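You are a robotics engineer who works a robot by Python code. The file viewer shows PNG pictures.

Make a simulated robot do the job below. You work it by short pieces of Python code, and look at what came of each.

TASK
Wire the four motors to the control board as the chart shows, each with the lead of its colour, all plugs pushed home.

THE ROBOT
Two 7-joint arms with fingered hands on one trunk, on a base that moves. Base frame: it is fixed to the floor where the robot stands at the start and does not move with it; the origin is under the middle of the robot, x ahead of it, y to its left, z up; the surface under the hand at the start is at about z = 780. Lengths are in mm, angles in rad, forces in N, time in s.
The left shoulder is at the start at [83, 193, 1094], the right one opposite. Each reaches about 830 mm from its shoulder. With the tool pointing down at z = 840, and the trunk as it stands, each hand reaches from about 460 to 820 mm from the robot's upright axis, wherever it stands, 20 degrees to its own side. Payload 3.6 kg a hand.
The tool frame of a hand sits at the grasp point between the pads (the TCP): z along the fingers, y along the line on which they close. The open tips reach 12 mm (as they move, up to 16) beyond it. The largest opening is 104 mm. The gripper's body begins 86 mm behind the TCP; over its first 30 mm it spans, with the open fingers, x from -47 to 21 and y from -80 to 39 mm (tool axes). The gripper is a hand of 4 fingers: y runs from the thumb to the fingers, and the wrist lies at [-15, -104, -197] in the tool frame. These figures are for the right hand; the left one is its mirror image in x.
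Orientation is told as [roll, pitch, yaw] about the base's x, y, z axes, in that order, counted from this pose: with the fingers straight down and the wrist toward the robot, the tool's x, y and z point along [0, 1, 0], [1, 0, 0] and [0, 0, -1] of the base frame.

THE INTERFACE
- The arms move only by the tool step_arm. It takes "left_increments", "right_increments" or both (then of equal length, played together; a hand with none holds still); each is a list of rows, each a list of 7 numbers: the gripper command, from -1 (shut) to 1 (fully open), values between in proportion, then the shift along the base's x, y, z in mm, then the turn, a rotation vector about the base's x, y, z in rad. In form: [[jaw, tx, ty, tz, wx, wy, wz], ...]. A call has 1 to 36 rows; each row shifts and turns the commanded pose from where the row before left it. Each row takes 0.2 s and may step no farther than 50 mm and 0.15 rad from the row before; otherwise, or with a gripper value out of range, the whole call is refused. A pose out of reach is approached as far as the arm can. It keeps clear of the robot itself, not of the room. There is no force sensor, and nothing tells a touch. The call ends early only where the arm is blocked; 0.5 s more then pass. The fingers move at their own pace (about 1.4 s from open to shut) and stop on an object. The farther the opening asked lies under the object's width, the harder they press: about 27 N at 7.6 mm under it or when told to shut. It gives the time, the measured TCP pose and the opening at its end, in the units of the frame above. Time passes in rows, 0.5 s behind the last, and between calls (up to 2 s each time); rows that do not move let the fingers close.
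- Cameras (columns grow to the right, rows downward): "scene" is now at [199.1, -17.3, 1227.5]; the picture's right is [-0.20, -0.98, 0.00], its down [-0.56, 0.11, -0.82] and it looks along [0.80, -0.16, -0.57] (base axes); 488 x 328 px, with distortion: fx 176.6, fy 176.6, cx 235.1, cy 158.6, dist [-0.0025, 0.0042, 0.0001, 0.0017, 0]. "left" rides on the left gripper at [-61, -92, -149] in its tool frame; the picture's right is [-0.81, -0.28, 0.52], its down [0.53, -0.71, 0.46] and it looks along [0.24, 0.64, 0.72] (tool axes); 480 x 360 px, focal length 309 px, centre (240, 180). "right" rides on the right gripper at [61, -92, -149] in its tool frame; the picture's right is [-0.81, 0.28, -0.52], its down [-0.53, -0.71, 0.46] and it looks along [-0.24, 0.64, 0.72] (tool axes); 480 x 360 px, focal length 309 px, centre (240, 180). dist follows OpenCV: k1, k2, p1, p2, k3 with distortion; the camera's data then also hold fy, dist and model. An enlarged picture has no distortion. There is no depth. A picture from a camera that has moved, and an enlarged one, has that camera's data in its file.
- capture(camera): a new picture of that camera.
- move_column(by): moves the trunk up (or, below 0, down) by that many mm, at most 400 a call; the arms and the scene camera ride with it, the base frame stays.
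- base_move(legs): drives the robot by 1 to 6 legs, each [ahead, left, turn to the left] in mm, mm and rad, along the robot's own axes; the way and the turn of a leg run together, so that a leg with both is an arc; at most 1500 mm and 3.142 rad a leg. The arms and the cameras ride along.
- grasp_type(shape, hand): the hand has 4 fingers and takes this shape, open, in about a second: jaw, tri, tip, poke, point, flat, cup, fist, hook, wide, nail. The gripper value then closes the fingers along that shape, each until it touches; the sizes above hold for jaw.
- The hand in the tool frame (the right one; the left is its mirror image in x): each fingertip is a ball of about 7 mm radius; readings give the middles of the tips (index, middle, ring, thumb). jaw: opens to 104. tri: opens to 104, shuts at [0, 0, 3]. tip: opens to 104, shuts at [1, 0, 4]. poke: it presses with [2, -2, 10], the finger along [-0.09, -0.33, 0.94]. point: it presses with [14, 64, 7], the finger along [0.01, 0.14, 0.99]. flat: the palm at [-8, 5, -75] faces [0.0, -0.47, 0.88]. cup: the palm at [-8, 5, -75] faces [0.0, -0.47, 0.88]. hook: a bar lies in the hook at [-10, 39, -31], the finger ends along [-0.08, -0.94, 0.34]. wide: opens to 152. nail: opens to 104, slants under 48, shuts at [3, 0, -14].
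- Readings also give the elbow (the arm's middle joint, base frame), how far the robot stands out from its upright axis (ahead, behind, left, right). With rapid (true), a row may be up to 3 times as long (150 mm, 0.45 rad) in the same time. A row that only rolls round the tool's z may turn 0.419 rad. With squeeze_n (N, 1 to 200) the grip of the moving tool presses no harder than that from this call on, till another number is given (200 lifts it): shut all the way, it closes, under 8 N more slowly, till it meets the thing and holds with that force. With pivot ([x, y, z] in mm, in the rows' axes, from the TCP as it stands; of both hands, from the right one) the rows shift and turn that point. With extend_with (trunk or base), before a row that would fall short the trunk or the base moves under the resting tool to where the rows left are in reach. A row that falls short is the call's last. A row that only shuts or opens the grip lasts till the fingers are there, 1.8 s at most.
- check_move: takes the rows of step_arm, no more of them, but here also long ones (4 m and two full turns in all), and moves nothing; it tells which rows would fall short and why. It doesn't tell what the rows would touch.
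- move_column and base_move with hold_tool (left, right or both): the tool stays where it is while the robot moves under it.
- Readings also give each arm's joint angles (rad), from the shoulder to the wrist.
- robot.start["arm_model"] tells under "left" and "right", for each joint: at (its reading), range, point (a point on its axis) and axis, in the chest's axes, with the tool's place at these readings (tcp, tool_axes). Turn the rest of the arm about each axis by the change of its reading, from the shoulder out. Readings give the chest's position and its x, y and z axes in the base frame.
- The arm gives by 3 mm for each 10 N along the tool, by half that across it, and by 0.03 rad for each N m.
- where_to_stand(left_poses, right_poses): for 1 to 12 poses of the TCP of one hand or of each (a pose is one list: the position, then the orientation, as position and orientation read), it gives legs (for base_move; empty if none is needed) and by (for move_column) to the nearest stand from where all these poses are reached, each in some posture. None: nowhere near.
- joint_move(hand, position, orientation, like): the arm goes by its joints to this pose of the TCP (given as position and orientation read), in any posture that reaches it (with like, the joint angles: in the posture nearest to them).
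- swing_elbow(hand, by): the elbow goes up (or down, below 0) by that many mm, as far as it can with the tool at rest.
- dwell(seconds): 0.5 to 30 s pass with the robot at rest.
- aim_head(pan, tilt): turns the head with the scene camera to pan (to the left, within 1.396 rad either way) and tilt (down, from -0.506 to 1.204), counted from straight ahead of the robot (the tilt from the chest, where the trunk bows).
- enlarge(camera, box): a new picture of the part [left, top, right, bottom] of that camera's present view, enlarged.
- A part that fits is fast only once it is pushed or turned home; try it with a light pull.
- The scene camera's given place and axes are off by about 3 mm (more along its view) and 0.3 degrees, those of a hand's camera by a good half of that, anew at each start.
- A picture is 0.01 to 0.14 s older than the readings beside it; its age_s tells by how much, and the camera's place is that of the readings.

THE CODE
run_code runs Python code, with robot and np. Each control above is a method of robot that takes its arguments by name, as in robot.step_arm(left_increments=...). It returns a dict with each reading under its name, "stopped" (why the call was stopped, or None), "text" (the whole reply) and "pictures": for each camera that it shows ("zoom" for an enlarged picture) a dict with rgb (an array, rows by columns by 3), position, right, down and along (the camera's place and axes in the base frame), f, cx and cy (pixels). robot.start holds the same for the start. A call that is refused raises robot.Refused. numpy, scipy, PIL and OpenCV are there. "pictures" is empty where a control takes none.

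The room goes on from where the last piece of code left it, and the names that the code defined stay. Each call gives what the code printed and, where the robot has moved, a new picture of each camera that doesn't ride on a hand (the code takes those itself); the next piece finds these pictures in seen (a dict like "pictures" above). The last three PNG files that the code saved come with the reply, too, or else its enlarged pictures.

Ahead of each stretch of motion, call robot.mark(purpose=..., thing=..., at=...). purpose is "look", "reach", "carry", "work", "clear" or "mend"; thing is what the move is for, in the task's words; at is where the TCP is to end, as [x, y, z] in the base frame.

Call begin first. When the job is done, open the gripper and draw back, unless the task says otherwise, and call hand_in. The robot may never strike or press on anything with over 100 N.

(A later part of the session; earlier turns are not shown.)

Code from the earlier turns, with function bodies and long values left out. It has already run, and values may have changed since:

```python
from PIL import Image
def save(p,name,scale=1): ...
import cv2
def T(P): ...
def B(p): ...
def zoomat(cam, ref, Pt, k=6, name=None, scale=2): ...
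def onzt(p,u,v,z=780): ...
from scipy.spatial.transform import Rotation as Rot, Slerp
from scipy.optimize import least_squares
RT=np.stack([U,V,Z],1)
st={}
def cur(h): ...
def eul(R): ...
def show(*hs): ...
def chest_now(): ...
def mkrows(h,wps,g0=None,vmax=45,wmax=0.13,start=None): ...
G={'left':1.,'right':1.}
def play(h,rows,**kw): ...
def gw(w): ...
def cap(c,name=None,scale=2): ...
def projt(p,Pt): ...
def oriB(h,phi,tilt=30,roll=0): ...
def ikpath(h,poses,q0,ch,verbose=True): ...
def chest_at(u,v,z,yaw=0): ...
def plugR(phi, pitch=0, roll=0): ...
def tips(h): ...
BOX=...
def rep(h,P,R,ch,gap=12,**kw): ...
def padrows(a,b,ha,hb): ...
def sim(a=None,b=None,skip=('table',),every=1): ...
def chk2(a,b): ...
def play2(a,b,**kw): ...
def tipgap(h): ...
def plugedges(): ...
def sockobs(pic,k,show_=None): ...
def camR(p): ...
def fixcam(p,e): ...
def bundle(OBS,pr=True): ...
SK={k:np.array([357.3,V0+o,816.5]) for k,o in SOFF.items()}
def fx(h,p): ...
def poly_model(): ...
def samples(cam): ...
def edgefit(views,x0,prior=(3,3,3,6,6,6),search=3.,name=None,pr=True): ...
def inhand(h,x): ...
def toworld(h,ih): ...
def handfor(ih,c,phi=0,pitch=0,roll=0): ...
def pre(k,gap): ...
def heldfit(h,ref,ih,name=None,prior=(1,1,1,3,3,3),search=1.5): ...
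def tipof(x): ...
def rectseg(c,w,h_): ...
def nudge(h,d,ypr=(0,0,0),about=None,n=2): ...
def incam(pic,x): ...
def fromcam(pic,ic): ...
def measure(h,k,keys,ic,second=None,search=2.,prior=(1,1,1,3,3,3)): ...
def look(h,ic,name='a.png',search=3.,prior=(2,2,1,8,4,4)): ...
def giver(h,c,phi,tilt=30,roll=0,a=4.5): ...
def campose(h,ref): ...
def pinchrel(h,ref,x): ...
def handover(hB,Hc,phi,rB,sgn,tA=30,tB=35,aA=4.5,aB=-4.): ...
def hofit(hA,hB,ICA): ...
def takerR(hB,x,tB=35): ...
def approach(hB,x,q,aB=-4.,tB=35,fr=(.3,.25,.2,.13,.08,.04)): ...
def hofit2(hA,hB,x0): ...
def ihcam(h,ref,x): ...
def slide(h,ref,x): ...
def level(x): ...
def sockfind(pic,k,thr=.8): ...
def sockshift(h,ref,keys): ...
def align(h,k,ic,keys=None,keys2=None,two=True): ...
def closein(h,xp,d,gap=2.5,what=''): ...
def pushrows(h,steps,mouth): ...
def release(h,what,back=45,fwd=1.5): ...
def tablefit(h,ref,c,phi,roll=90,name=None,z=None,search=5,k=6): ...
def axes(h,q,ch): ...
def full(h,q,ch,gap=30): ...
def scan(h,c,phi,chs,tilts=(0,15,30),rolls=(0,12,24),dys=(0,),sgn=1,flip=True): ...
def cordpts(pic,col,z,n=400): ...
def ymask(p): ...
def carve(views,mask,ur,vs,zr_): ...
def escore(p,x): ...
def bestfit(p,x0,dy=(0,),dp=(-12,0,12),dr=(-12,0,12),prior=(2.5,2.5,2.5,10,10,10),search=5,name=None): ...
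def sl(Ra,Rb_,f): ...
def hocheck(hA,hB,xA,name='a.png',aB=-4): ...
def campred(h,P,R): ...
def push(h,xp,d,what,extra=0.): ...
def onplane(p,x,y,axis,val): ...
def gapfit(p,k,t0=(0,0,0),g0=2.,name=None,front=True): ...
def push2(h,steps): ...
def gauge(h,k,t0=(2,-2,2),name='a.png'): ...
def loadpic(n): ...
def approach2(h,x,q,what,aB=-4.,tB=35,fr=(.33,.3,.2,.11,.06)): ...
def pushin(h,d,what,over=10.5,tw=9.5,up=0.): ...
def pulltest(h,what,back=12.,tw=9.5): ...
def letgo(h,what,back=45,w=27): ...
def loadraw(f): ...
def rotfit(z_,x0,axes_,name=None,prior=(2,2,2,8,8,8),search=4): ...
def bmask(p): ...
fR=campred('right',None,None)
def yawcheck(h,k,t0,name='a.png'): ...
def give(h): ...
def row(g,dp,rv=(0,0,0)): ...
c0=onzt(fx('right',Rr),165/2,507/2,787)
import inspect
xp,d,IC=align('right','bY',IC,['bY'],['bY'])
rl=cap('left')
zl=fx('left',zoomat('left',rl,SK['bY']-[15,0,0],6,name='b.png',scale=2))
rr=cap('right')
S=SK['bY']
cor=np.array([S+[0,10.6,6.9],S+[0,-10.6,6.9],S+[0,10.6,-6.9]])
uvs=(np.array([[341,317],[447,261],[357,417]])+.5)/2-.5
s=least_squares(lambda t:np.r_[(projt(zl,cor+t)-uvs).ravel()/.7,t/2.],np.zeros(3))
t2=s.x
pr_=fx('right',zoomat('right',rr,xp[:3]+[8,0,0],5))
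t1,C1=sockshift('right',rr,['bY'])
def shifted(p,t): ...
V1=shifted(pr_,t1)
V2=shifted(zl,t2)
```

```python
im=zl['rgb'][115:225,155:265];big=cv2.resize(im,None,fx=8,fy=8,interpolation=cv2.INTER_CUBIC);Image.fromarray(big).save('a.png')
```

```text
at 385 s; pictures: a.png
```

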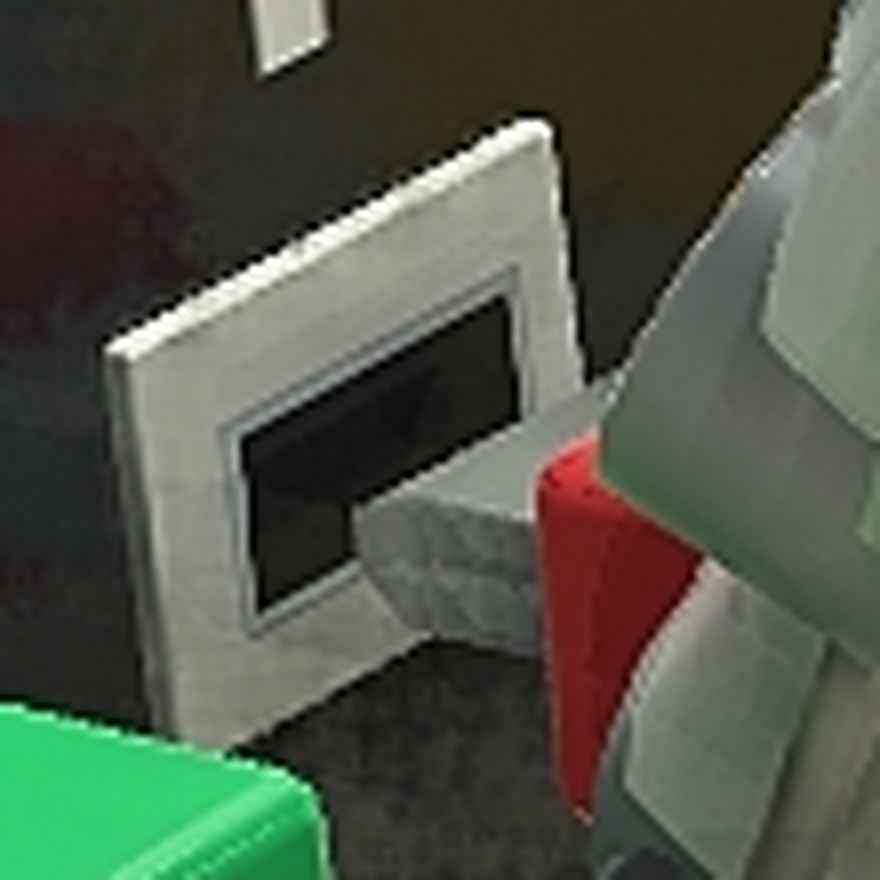

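```python
cor=np.array([S+[0,10.6,6.9],S+[0,-10.6,6.9],S]);uvs=(np.array([[130,362],[549,135],[380,452.5]])+.5)/8-.5+[155,115]
s=least_squares(lambda t:np.r_[(projt(zl,cor+t)-uvs).ravel()/.7,t/2.],np.zeros(3));t2=s.x;print(t2,s.fun.round(1))
V2=shifted(zl,t2)
for p0 in(-5,0,4):
    x0=np.r_[xp[:3]-t1,0,p0,0]
    x=edgefit([V1,V2],x0,prior=(1.5,1.5,1.5,4,4,4),search=2.,pr=False,name='a.png' if p0==4 else None);print('  both',x,tipof(x)-S,escore(V1,x),escore(V2,x))
```

```text
[ 0.48 -1.07  0.23] [-0.4  0.5  1.7 -0.9 -1.3  0.4  0.2 -0.5  0.1]
  both [ 335.87 -383.57  812.74    1.66   -6.57    2.02] [-1.27 -1.79 -1.44] 5.4123682239702315 5.825002288090241
  both [ 335.12 -382.51  814.38    1.72   -2.92    3.25] [-1.91 -0.7  -1.09] 6.043806049630489 5.649784196546295
  both [ 334.28 -381.4   816.26   -1.15    1.39   -0.79] [-2.73 -0.61 -0.73] 5.802393588566496 5.422006663525319
at 385 s; pictures: a.png
```

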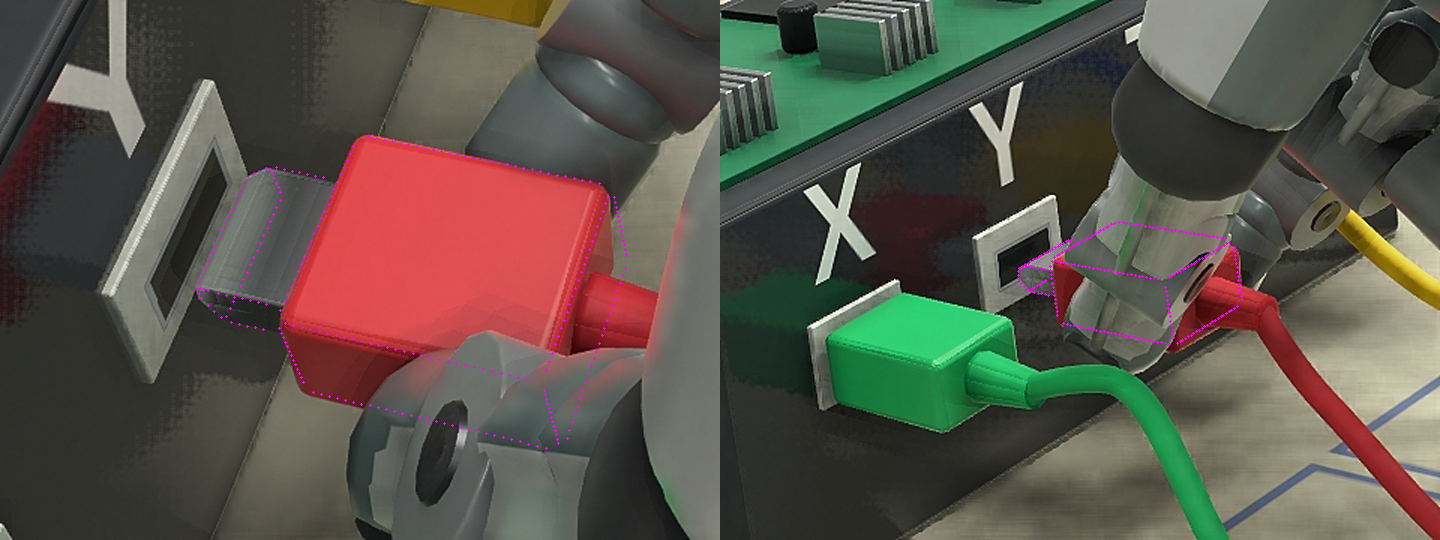

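```python
h='right';xe=np.array([335.12,-382.51,814.38,1.3,-2.5,1.5])
p,R=cur(h);Rd=plugR(*(-xe[3:]*.8));about=tipof(xp)*0+ (p+ (tipof(xp)-p));mv=np.array([.3,.6,1.0])
dp=mv+(Rd@(p-about)-(p-about));rv=Rot.from_matrix(Rd).as_rotvec();print(dp,rv)
robot.mark(purpose='work',thing='red plug into board Y',at=list(B(p+[11,0,0])))
rows=[[float(G[h])]+list(map(float,RT@dp))+list(map(float,RT@rv))]+[[float(G[h]),*map(float,RT@[du,0,0]),0,0,0] for du in(1.2,1.5,1.5)]
play(h,rows);print(cur(h)[0]-p,tipgap(h));give(h)
rr=cap('right');a=zoomat('right',rr,SK['bY']-[10,0,0],6);b=zoomat('left',cap('left'),SK['bY']-[10,0,0],6)
Image.fromarray(cv2.resize(np.hstack([a['rgb'],b['rgb']]),None,fx=1.5,fy=1.5,interpolation=cv2.INTER_CUBIC)).save('a.png')
```

```text
[0.16 1.03 2.01] [-0.02  0.04 -0.02]
[ 3.24  0.36 -0.4 ] 27.3
give [-0.2  0.2  1.8]
at 386 s; pictures: scene, a.png
```

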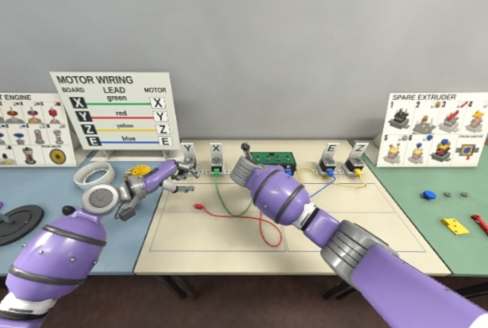

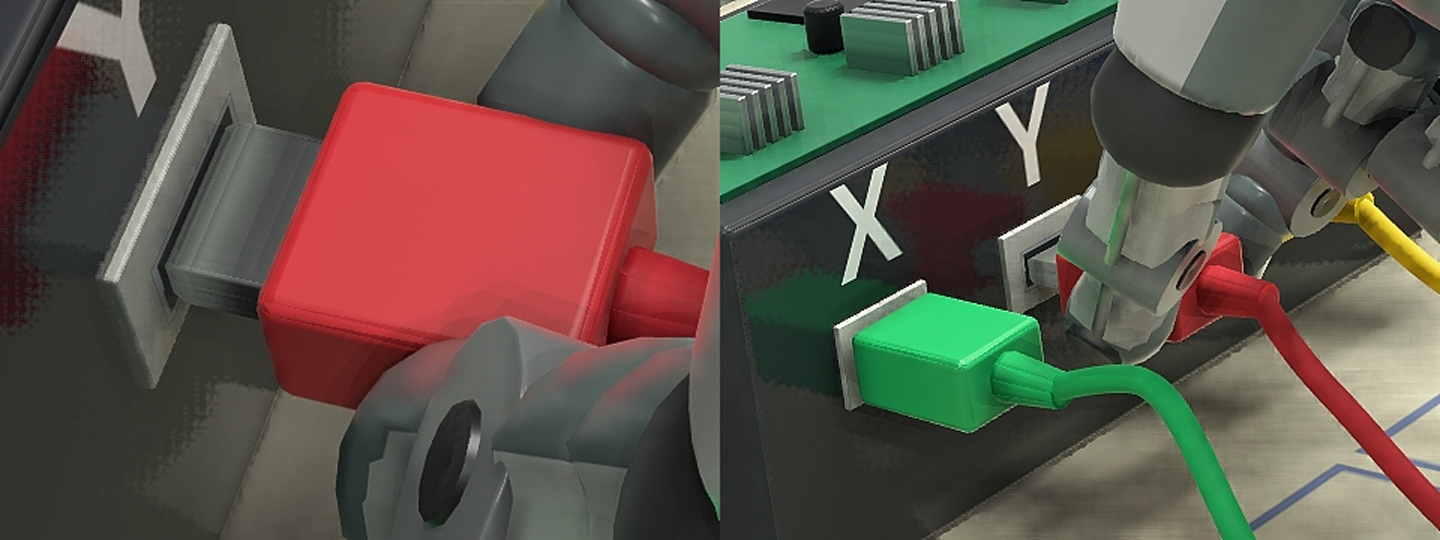

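```python
p0=cur(h)[0];robot.mark(purpose='work',thing='red plug into board Y',at=list(B(p0+[8.5,0,0])))
push2(h,[(1.6,0,.4,0),(1.6,0,.2,0)]+[(1.8,.1,0,1.2)]*8)
print(cur(h)[0]-p0,tipgap(h),st['stopped']);give(h)
rr=cap('right');a=zoomat('right',rr,SK['bY']-[10,0,0],6);b=zoomat('left',cap('left'),SK['bY']-[10,0,0],6)
Image.fromarray(cv2.resize(np.hstack([a['rgb'],b['rgb']]),None,fx=1.5,fy=1.5,interpolation=cv2.INTER_CUBIC)).save('a.png')
```

```text
[10.52  0.03  2.4 ] 27.7 None
give [ 7.9  1.9 -0.2]
at 388 s; pictures: scene, a.png
```

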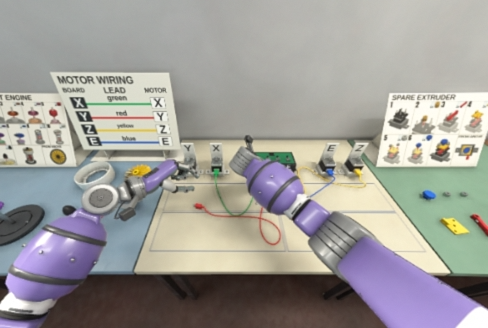

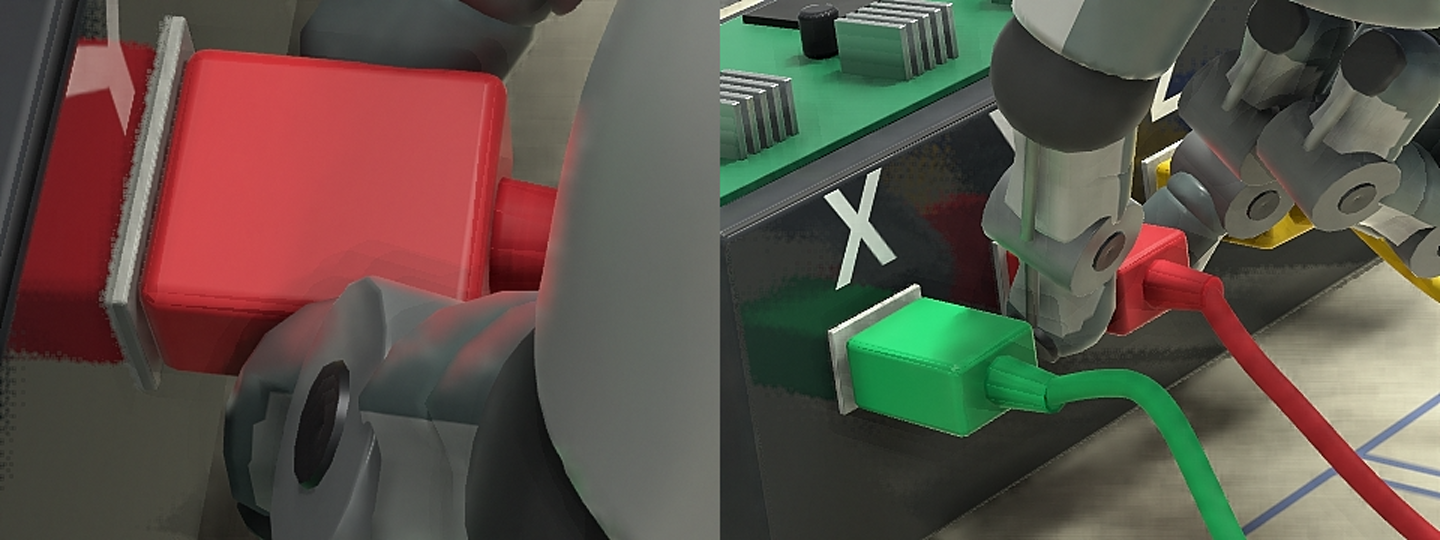

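```python
g=gauge('right','bY',t0=t1,name='a.png');print(g)
```

```text
bY gap by top edge, side edge [-0.75, -1.3] shift [ 1.46 -4.68  2.87]
[-0.75, -1.3]
at 388 s; pictures: a.png
```

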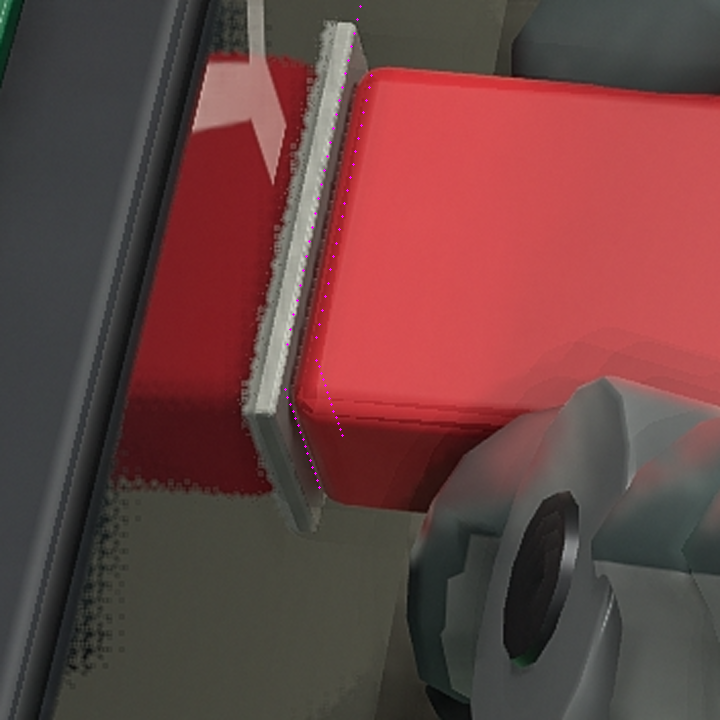

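```python
pulltest('right','red plug in board Y',back=12.2,tw=9.0);give(h)
rr=cap('right');a=zoomat('right',rr,SK['bY']-[10,0,0],6);b=zoomat('left',cap('left'),SK['bY']-[10,0,0],6)
Image.fromarray(cv2.resize(np.hstack([a['rgb'],b['rgb']]),None,fx=1.5,fy=1.5,interpolation=cv2.INTER_CUBIC)).save('b.png')
g=gauge('right','bY',t0=t1,name='a.png');show()
```

```text
moved [-5.09  1.54 -0.9 ] 27.5 [0.7, 12.3, 3.8] [3.3, -15.0, 2.1]
give [-0.6 -0.6  1.2]
bY gap by top edge, side edge [-0.45, -1.3] shift [ 1.3  -4.7   3.15]
left p [ 216.19 -127.    913.7 ] ypr [-24.87 -35.07 -30.14] w 20.5 q [0.532, 0.595, -0.129, 1.848, 1.546, -0.745, -0.485] elb [-178.89  109.5   940.4 ]
right p [ 337.87 -383.45  818.  ] ypr [-90.53   0.86  35.24] w 14.9 q [1.204, 0.152, -0.953, 1.22, -0.171, -1.698, 2.503] elb [  -3.98 -471.49  982.5 ]
base [-297.73 -255.3 ] 0.003 chest [-248.09 -256.15 1207.6 ] pitch 0.404 stopped None t 389.0
at 389 s; pictures: scene, b.png, a.png
```

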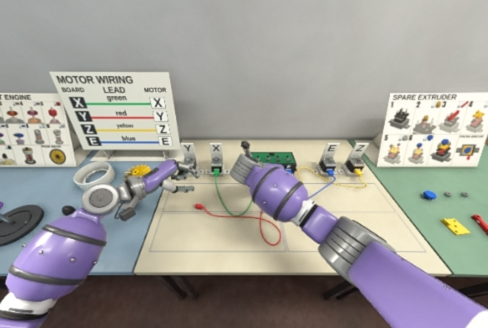

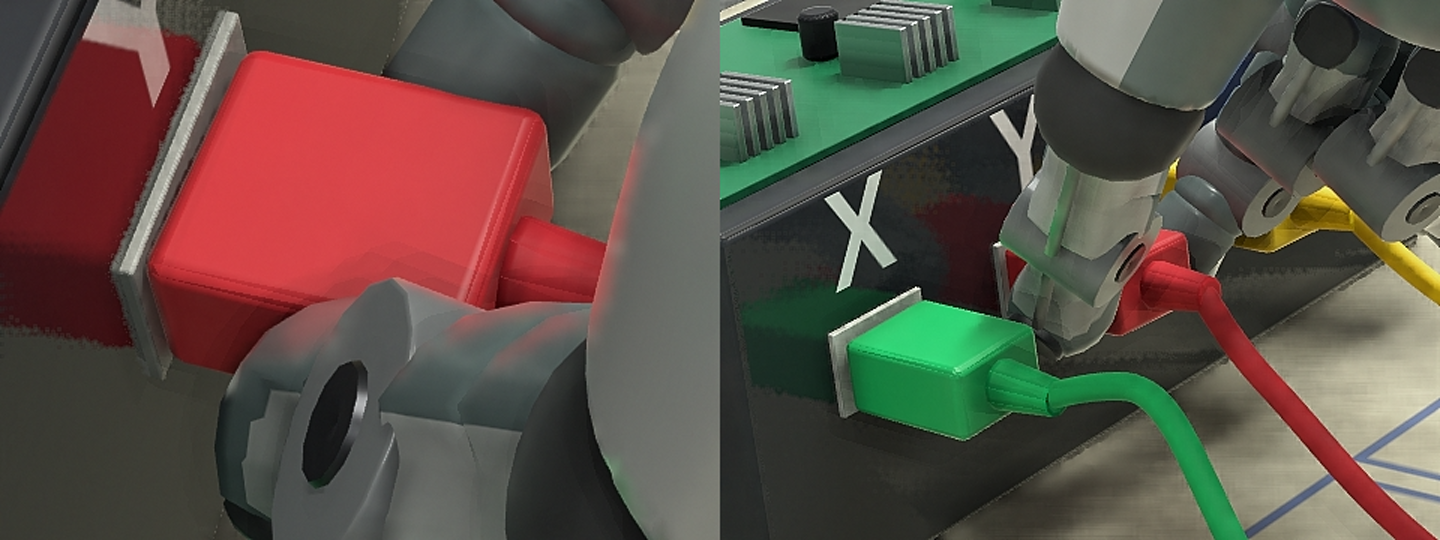

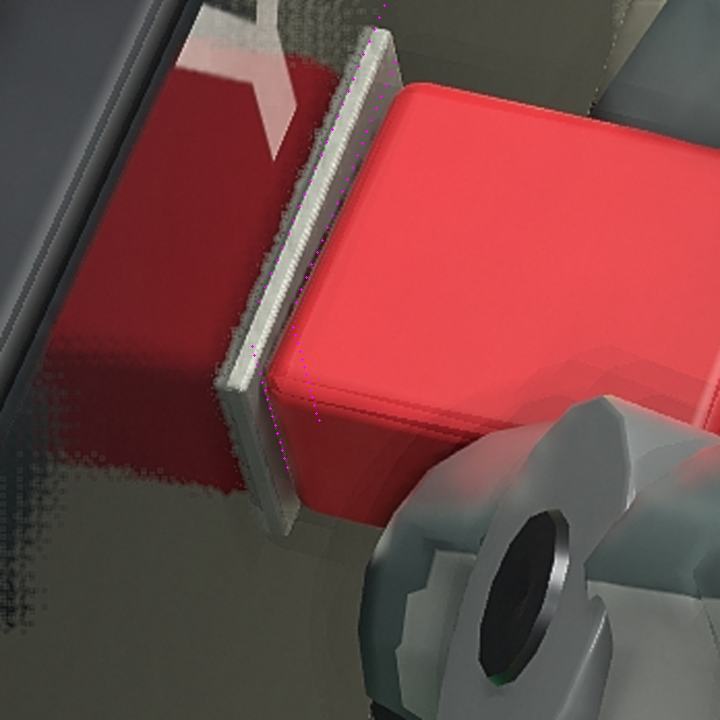

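```python
push2('right',[(-2.2,0,-.5,0)]);give('right')
g=gauge('right','bY',t0=t1,name='a.png')
rs=cap('scene');zs=zoomat('scene',rs,[200,-110,788],6,name='b.png');print(tipgap('right'))
```

```text
give [-2.2 -0.6  1. ]
bY gap by top edge, side edge [-0.95, -1.3] shift [ 0.2  -3.13  1.93]
27.5
at 389 s; pictures: scene, a.png, b.png
```

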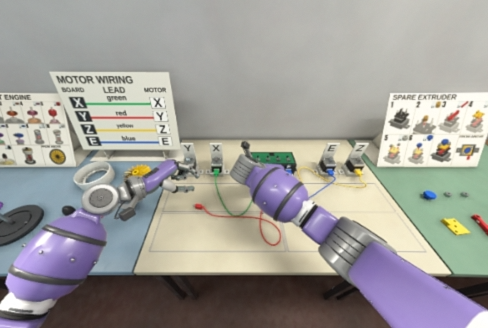

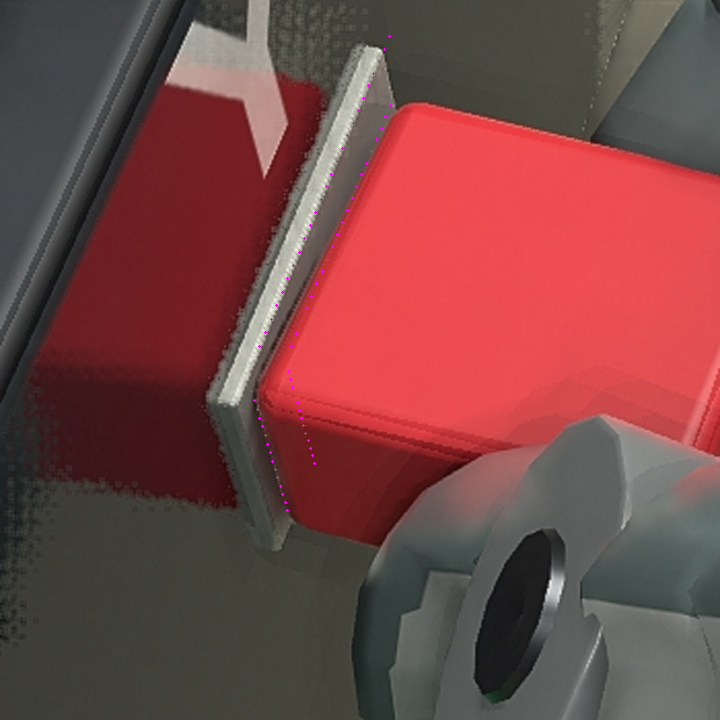

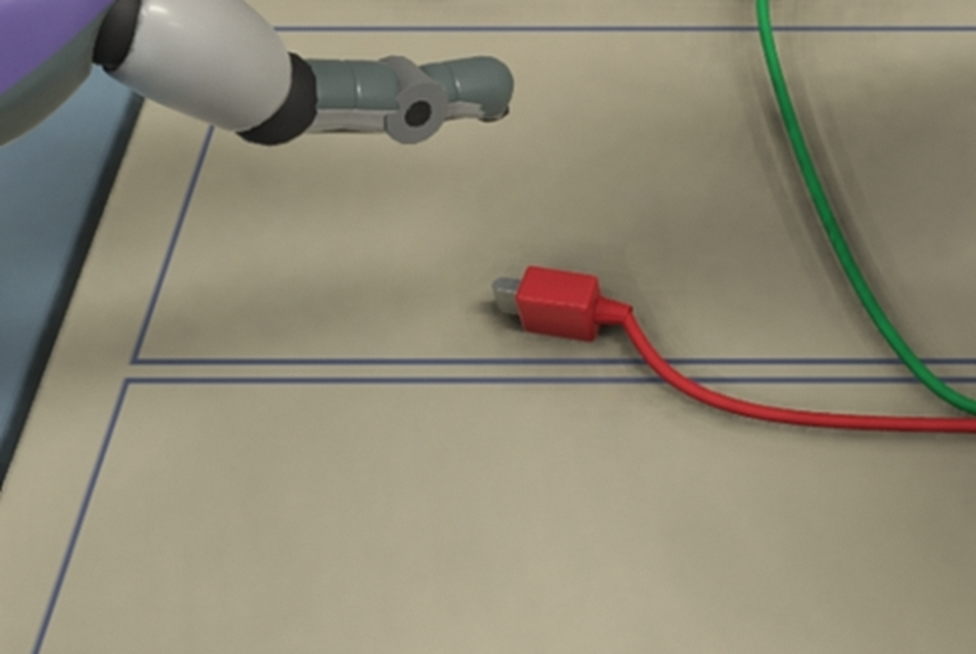

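```python
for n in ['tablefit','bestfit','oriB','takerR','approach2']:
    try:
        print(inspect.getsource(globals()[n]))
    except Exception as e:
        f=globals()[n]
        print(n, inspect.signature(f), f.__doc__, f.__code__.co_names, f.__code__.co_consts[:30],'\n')
print(zs['rgb'].shape)
c0=onzt(zs,(558/2,300/2),788);print(c0)
```

```text
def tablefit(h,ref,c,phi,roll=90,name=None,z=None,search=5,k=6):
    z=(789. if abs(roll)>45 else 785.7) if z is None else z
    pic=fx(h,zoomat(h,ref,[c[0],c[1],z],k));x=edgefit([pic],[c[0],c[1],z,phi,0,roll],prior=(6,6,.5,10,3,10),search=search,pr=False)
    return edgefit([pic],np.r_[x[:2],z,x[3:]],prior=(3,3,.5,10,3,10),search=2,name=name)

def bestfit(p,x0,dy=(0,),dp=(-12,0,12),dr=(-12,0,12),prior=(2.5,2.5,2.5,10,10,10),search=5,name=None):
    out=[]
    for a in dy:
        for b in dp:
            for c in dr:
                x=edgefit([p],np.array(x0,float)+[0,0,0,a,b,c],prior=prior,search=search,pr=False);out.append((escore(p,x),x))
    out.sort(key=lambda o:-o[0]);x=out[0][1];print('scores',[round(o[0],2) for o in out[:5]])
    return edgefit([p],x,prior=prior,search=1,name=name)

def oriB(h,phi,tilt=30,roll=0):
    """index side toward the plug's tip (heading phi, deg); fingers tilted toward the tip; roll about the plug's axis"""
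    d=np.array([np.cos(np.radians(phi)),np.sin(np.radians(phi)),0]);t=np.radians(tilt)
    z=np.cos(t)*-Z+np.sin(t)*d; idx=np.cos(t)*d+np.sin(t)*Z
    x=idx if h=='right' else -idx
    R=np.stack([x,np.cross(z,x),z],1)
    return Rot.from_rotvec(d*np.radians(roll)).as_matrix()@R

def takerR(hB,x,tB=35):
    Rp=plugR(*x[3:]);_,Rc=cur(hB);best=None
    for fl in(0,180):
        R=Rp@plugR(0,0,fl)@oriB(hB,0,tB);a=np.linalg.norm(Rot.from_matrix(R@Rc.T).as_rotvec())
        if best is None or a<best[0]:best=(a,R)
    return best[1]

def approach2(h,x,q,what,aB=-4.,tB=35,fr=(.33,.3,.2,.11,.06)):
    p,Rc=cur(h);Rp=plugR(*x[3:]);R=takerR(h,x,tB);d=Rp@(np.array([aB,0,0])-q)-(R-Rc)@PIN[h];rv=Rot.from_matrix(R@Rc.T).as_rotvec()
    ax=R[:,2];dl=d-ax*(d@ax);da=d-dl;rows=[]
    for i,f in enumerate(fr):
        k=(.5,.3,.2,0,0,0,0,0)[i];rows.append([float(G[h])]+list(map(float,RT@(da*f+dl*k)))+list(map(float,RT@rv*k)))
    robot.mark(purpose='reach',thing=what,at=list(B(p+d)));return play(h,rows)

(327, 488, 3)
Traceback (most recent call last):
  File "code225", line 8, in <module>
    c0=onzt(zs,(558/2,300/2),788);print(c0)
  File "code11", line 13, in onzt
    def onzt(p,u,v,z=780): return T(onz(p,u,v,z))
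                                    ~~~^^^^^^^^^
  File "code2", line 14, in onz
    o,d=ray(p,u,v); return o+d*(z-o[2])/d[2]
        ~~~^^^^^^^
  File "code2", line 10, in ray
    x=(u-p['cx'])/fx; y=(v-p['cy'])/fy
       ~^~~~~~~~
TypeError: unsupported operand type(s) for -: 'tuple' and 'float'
at 389 s; pictures: none, as the robot has not moved
```

```python
c0=onzt(zs,558/2,302/2,786);print(c0)
outs=[]
for roll in(0,25,-25,90):
  for ph in(65,78):
    z=789 if roll==90 else 785.7+abs(roll)*.1
    x=edgefit([zs],[c0[0],c0[1],z,ph,0,roll],prior=(6,6,.7,10,5,10),search=5,pr=False);outs.append((escore(zs,x),x));print(roll,ph,x,round(outs[-1][0],2))
outs.sort(key=lambda o:-o[0]);xR2=edgefit([zs],outs[0][1],prior=(3,3,.7,10,5,10),search=1,name='a.png')
rs2=zoomat('scene',rs,[200,-230,788],2.5,name='b.png')
```

```text
[ 208.06 -129.01  786.  ]
0 65 [ 205.84 -132.2   785.62   66.01   -0.78   -7.46] 6.87
0 78 [ 207.97 -128.16  785.5    83.1    -3.27   18.8 ] 8.04
25 65 [ 206.2  -130.73  788.2    67.18    3.37   28.05] 7.06
25 78 [ 206.6  -128.8   788.1    84.16   -5.1    25.72] 8.23
-25 65 [ 205.58 -129.63  788.25   68.63    1.91  -23.92] 6.97
-25 78 [ 206.25 -129.63  788.     80.18    2.12  -26.75] 8.47
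90 65 [ 205.84 -130.4   788.81   74.85    0.71   92.4 ] 7.66
90 78 [ 205.77 -130.55  788.89   78.32    1.78   90.67] 8.2
edgefit [ 206.43 -129.52  787.78   80.54    2.56  -26.87] n [205]
at 389 s; pictures: a.png, b.png
```

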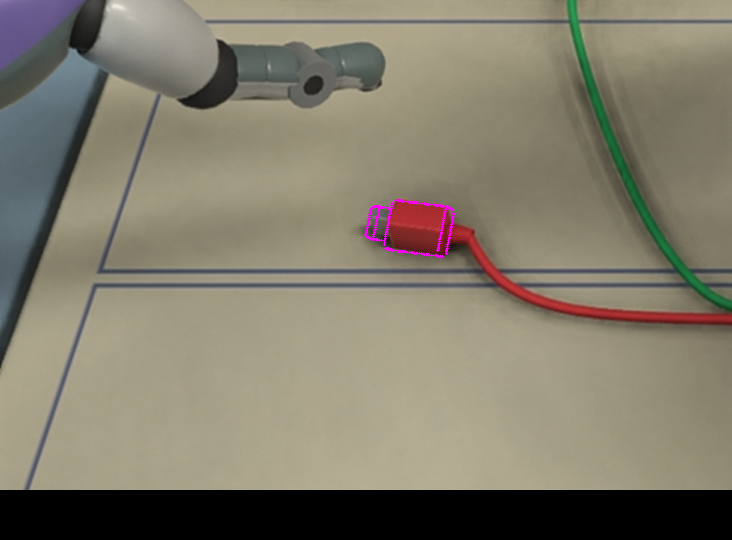

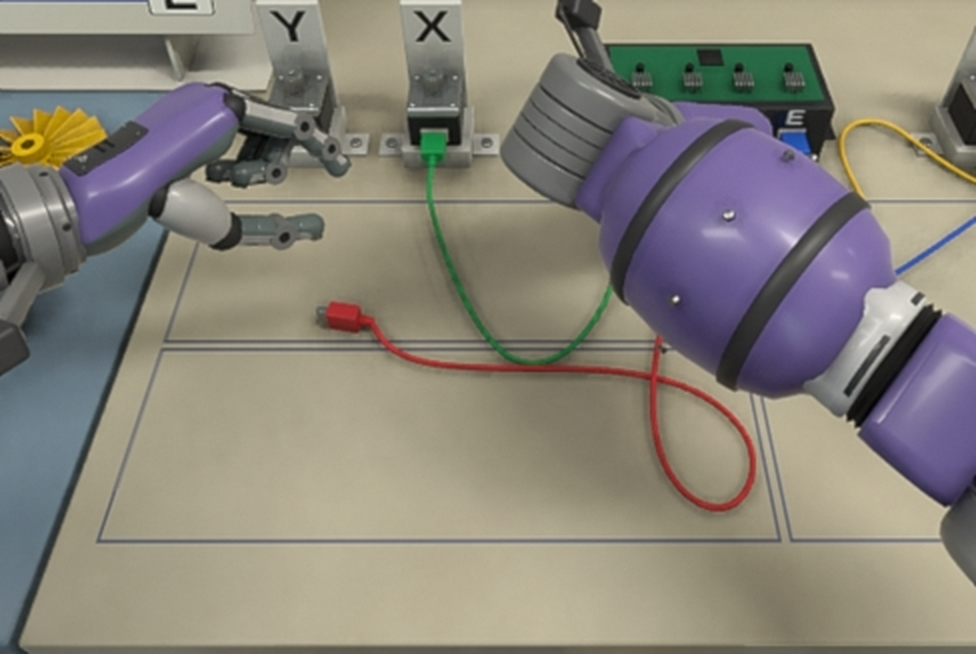

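```python
rl=cap('left');print(T(rl['position']),projt(rl,xR2[:3]))
Image.fromarray(cv2.resize(rl['rgb'],None,fx=2,fy=2,interpolation=cv2.INTER_CUBIC)).save('a.png')
Image.fromarray(cv2.resize(zs['rgb'][115:185,230:335],None,fx=9,fy=9,interpolation=cv2.INTER_CUBIC)).save('b.png')
```

```text
[ 73.38 -36.66 992.7 ] [290.82 411.84]
at 389 s; pictures: a.png, b.png
```

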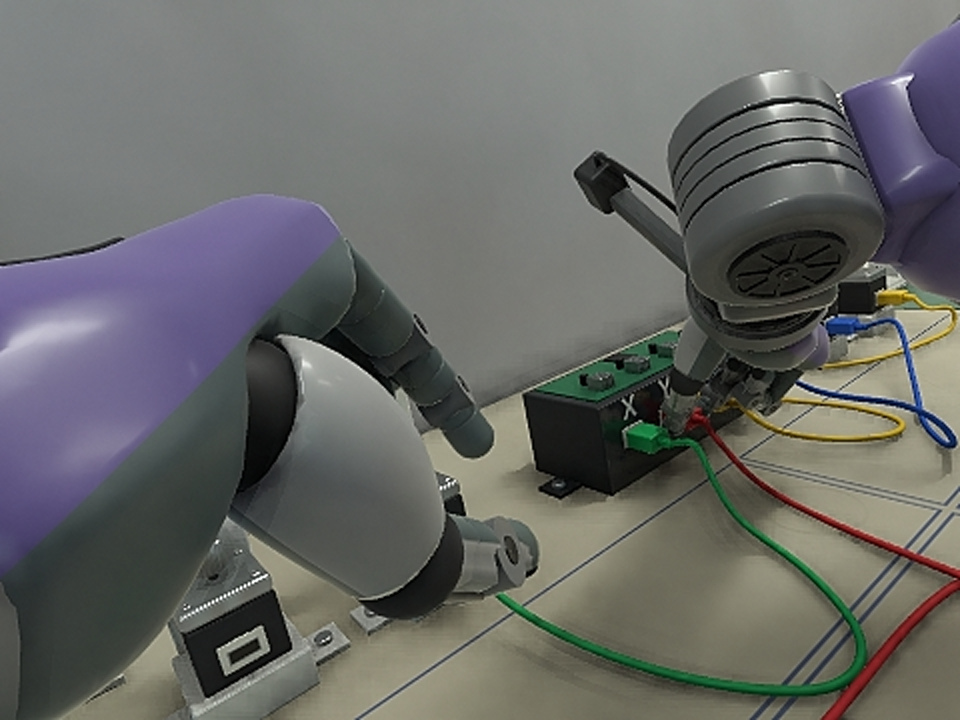

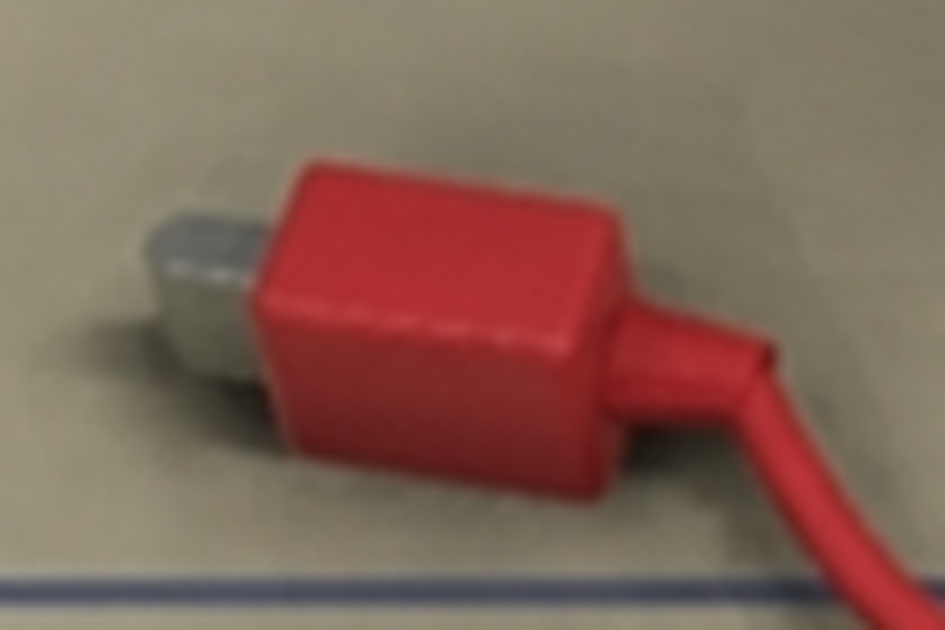

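```python
xR2=edgefit([zs],[205.8,-130.5,789,78,0,90],prior=(3,3,.5,10,3,6),search=1,name='a.png')
print({k:BOX[k] for k in ['fan','ring','chart','pedY','motY','plateY','plmX','btmX','plbX','btbX','plbZ','btbZ']})
```

```text
edgefit [ 205.73 -130.57  788.95   78.38    1.62   90.7 ] n [249]
{'fan': ([310, 95, 780], [418, 200, 820]), 'ring': ([280, 240, 780], [390, 350, 840]), 'chart': ([440, -22, 780], [530, 398, 1125]), 'pedY': ([353, -94.19999999999999, 780], [411, -38.19999999999999, 805]), 'motY': ([358, -87.69999999999999, 780], [401, -44.69999999999999, 850]), 'plateY': ([402, -90.19999999999999, 780], [407, -42.19999999999999, 917]), 'plmX': ([333, np.float64(-186.2), 810], [357, np.float64(-166.2), 823.2]), 'btmX': ([318, np.float64(-180.2), 812], [333, np.float64(-172.2), 820.5]), 'plbX': ([333, np.float64(-351.2), 810], [357, np.float64(-331.2), 823.2]), 'btbX': ([318, np.float64(-345.2), 812], [333, np.float64(-337.2), 820.5]), 'plbZ': ([333, np.float64(-431.2), 810], [357, np.float64(-411.2), 823.2]), 'btbZ': ([318, np.float64(-425.2), 812], [333, np.float64(-417.2), 820.5])}
at 389 s; pictures: a.png
```

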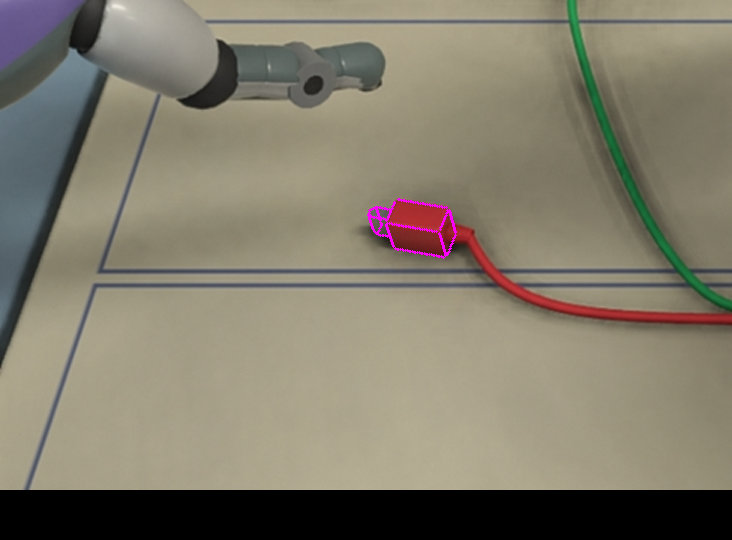

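```python
import linecache
ks=[k for k in linecache.cache if str(k).startswith('code')]
print(len(ks),ks[-5:])
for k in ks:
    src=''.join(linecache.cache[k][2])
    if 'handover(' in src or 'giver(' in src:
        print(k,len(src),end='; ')
```

```text
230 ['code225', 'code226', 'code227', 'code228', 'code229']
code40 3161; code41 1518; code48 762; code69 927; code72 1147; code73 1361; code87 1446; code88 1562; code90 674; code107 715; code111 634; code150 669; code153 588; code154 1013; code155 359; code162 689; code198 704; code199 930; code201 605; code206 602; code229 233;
at 389 s; pictures: none, as the robot has not moved
```

```python
BOX['plbY']=([333,-391.2,810],[357,-371.2,823.2]);BOX['btbY']=([318,-385.2,812],[333,-377.2,820.5])
xl=np.array([205.7,-130.6,789,78.4,0,90.])
Pg,Rg=giver('left',xl[:3]+[0,0,1.5],78.4,30,0);print(Pg,eul(Rg))
Hc=np.array([215,-200,905.]);(PA,RA),(PB,RB)=handover('right',Hc,70,35,-1,tA=32);print(PA,eul(RA),PB,eul(RB))
ch=chest_now()
ikpath('left',[(Pg+[0,0,30],Rg),(Pg,Rg),(Pg+[0,0,40],Rg),(PA,RA)],st['left_joint angles'],ch)
pR,RR0=cur('right');Pw=PB-45*RB[:,2]+[0,-60,0];print(Pw,fR(Pw,RB,xl[:3]))
ikpath('right',[(pR-45*RR0[:,2],RR0),([270,-350,900],sl(RR0,RB,.3)),(Pw,RB),(PB,RB)],st['right_joint angles'],ch)
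ch2=chest_at(-295,35,1206);qb,_=rep('right',PB,RB,ch2)
ikpath('right',[(pre('mY',45)+[0,-10,45],oriB('right',0,35)),(pre('mY',0)-[6,0,0],oriB('right',0,35)),(pre('mY',-20)-[6,0,0],Rot.from_rotvec(oriB('right',0,35)[:,2]*.17).as_matrix()@oriB('right',0,35))],qb,ch2);
```

```text
[ 207.59 -126.38  794.53] [-11.6   0.  -30. ]
[ 215.11 -195.08  909.77] [-20. -55. -32.] [ 213.61 -208.33  905.46] [-20.  35.  35.]
left [ 207.59 -126.38  824.53] q [ 0.66  0.52 -0.26  1.79  0.93 -1.1   0.28] err 0.0 marg 0.72 elb [-145.   86.  937.] wr [128.   4. 988.]
left [ 207.59 -126.38  794.53] q [ 0.64  0.5  -0.28  1.72  0.93 -1.03  0.22] err 0.0 marg 0.8 elb [-150.   80.  932.] wr [128.   4. 958.]
left [ 207.59 -126.38  834.53] q [ 0.67  0.53 -0.26  1.81  0.93 -1.12  0.31] err 0.0 marg 0.7 elb [-143.   88.  939.] wr [128.   4. 998.]
left [ 215.11 -195.08  909.77] q [ 0.41  0.19 -0.02  1.8   1.71 -0.72 -1.1 ] err 0.0 marg 0.59 elb [-212.   -6.  891.] wr [ 76. -20. 916.]
[ 224.65 -299.81  935.65] [118. 271. 388.]
right [ 311.25 -383.77  854.4 ] q [ 1.18  0.21 -0.94  1.45 -0.17 -1.86  2.47] err 0.0 marg 0.15 elb [ -10. -491.  979.] wr [ 186. -281. 1008.]
right [ 270. -350.  900.] q [ 1.14  0.36 -0.86  1.85  0.11 -1.86  2.22] err 0.0 marg 0.14 elb [ -23. -539.  982.] wr [ 139. -320. 1079.]
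right [ 224.65 -299.81  935.65] q [ 1.15  0.47 -0.59  1.79  0.95 -1.6   1.47] err 0.0 marg 0.41 elb [ -26. -576.  998.] wr [ 184. -418. 1121.]
right [ 213.61 -208.33  905.46] q [ 1.15  0.28 -0.73  1.73  0.77 -1.55  1.59] err 0.0 marg 0.46 elb [ -16. -517.  981.] wr [ 173. -327. 1091.]
  right q [ 0.97  0.93 -0.48  1.63  1.33 -1.38  1.06] err 0.0 marg 0.63 elb [-104. -399. 1046.] wr [ 173. -327. 1091.] [(117.1, 'btmX', 2), (122.8, 'motX', 4)]
right [292.  -76.2 861.5] q [ 1.1   0.18 -0.94  1.5  -0.22 -1.93  2.44] err 0.0 marg 0.08 elb [ -19. -190.  973.] wr [ 167.   28. 1014.]
right [331.  -66.2 816.5] q [ 1.15  0.08 -0.95  1.17 -0.22 -1.71  2.5 ] err 0.0 marg 0.3 elb [  -7. -157.  982.] wr [206.  38. 969.]
right [351.  -66.2 816.5] q [ 1.22 -0.01 -0.87  0.97 -0.19 -1.67  2.59] err 0.0 marg 0.34 elb [   8. -132. 1000.] wr [240.  39. 980.]
at 389 s; pictures: none, as the robot has not moved
```

```python
p,R=cur('right');Pb=p-45*R[:,2];robot.mark(purpose='clear',thing='red plug in board Y',at=list(B(Pb)))
play('right',[[-1.,*map(float,RT@[2.2,0,0]),0,0,0]]+[[gw(20.5),0,0,0,0,0,0]]*3)
print(tipgap('right'),np.round(tips('right'),1))
rr=cap('right');a=zoomat('right',rr,SK['bY']-[15,0,0],3);b=zoomat('left',cap('left'),SK['bY']-[10,0,0],6)
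Image.fromarray(cv2.resize(np.hstack([a['rgb'],b['rgb']]),None,fx=1.5,fy=1.5,interpolation=cv2.INTER_CUBIC)).save('a.png')
```

```text
30.4 [[ 339.7 -396.9  816.6]
 [ 301.5 -379.9  855.3]
 [ 284.3 -377.3  852. ]
 [ 339.3 -366.5  817.4]]
at 391 s; pictures: scene, a.png
```

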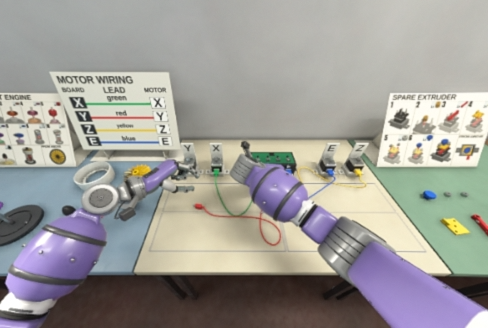

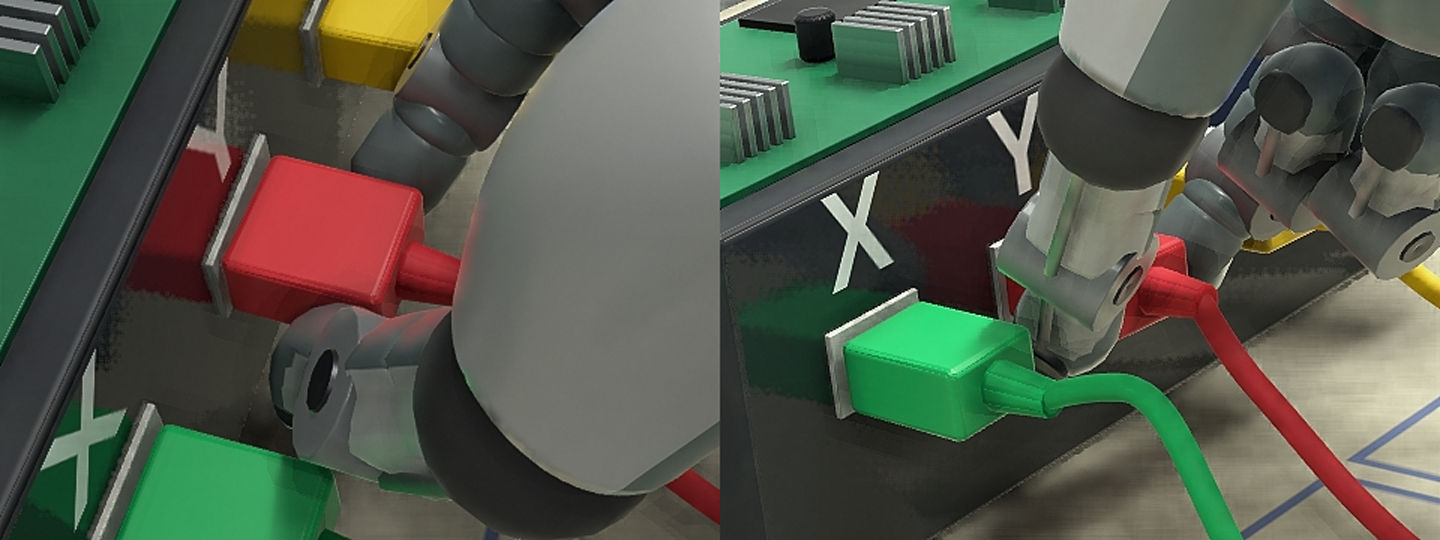

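```python
pR,RR0=cur('right')
b=[[gw(24),0,0,0,0,0,0]]*2+mkrows('right',[(pR-12*RR0[:,2],None,gw(24),6),(pR-45*RR0[:,2],None,gw(25),17),([270,-355,900],sl(RR0,RB,.3),gw(30),28),(Pw,RB,gw(34),28)],g0=gw(24))
a=[[G['left'],0,0,0,0,0,0]]*5+mkrows('left',[(Pg+[0,3,75],sl(cur('left')[1],Rg,.7),gw(22),22),(Pg+[0,0,32],Rg,gw(22),15)])
a,b=padrows(a,b,'left','right');sim(a,b)
if chk2(a,b):
    play2(a[:6],b[:6])
    robot.mark(purpose='reach',thing='red lead, free plug',at=list(B(Pg)))
    play2(a[6:],b[6:]);show()
    L=cap('left');Rr=cap('right')
    zl=fx('left',zoomat('left',L,xl[:3],6));xl2=edgefit([zl],xl,prior=(3,3,.4,4,2,3),search=5,name='a.png');q=pinchrel('left',L,xl2);print(np.round(tips('left'),1))
    zr=fx('right',zoomat('right',Rr,xl[:3]+[0,0,10],6));xr=edgefit([zr],xl2,prior=(3,3,.4,4,2,3),search=5,name='b.png')
```

```text
sim 18 {'pair': (93.7, (0, 26), 0), 'left': (89.1, 'btmX', 4, 11), 'right': (-1.9, 'plbZ', 1, 0)} ikerr {'left': np.float64(0.0), 'right': np.float64(0.0)}
    left [ 0.67  0.56 -0.3   1.8   0.95 -1.08  0.32] elb [-143.   96.  942.]
    right [ 1.16  0.48 -0.6   1.79  0.96 -1.59  1.48] elb [ -25. -577.  999.]
reach ok
left p [ 206.   -124.58  825.8 ] ypr [-11.52   0.29 -30.02] w 20.2 q [0.684, 0.599, -0.339, 1.798, 0.965, -1.047, 0.344] elb [-140.22  106.    952.6 ]
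right p [ 225.16 -299.27  937.  ] ypr [-19.54  35.07  35.7 ] w 35.2 q [1.168, 0.483, -0.602, 1.778, 0.97, -1.58, 1.478] elb [ -25.34 -577.79 1000.1 ]
base [-297.91 -255.38] 0.003 chest [-247.94 -255.75 1206.6 ] pitch 0.403 stopped None t 395.9
edgefit [ 209.31 -132.92  788.99   80.37    0.05   88.25] n [84]
pinch in plug axes [ 8.28 35.69 -4.25] pinch line [-0.03 -0.03  1.  ]
[[ 223.8 -130.1  821.7]
 [ 207.7  -92.8  861.9]
 [ 209.1  -75.3  860.4]
 [ 186.7 -121.9  822.9]]
edgefit [ 209.68 -124.69  789.06   81.23    2.04   87.91] n [151]
at 396 s; pictures: scene, a.png, b.png
```

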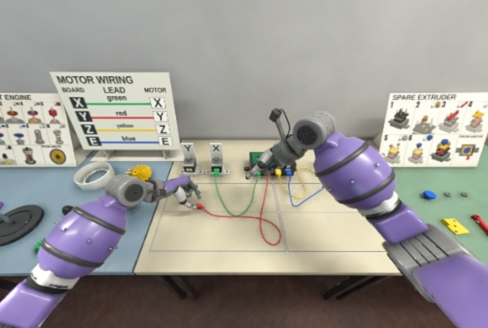

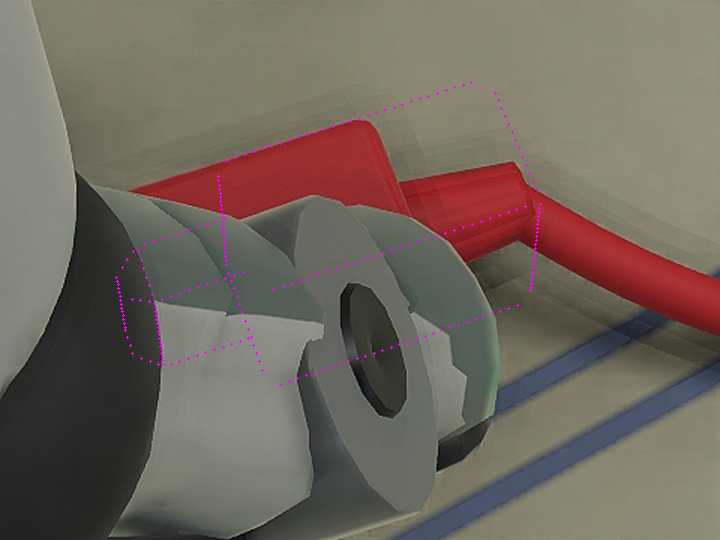

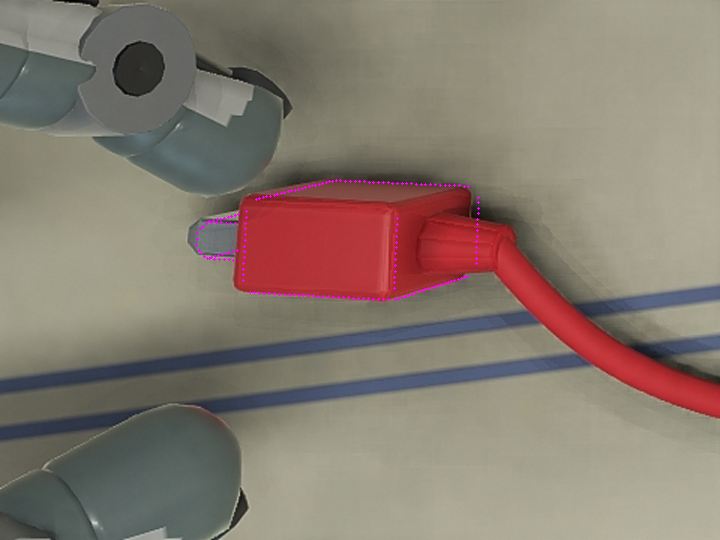

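```python
xr=edgefit([zr],xr+[0.2,1.3,0,0,0,0],prior=(2,2,.4,3,2,3),search=2,name='b.png')
xl2=edgefit([zl],np.r_[xr[:2]+[.8,1],789,xr[3],0,90],prior=(2,2,.3,2,1,2),search=3,name='a.png');q=pinchrel('left',L,xl2)
tp=tips('left');print(projt(zr,tp[[0,3]])*1.5)
Image.fromarray(cv2.resize(Rr['rgb'],None,fx=2,fy=2,interpolation=cv2.INTER_CUBIC)).save('c.png')
```

```text
edgefit [ 209.84 -123.62  789.14   80.01    1.44   88.28] n [218]
edgefit [ 210.21 -126.26  789.01   79.93    0.49   90.22] n [75]
pinch in plug axes [ 1.25 35.51 -5.27] pinch line [-0.02  0.    1.  ]
Traceback (most recent call last):
  File "code235", line 3, in <module>
    tp=tips('left');print(projt(zr,tp[[0,3]])*1.5)
                                   ~~^^^^^^^
TypeError: list indices must be integers or slices, not list
at 396 s; pictures: b.png, a.png
```

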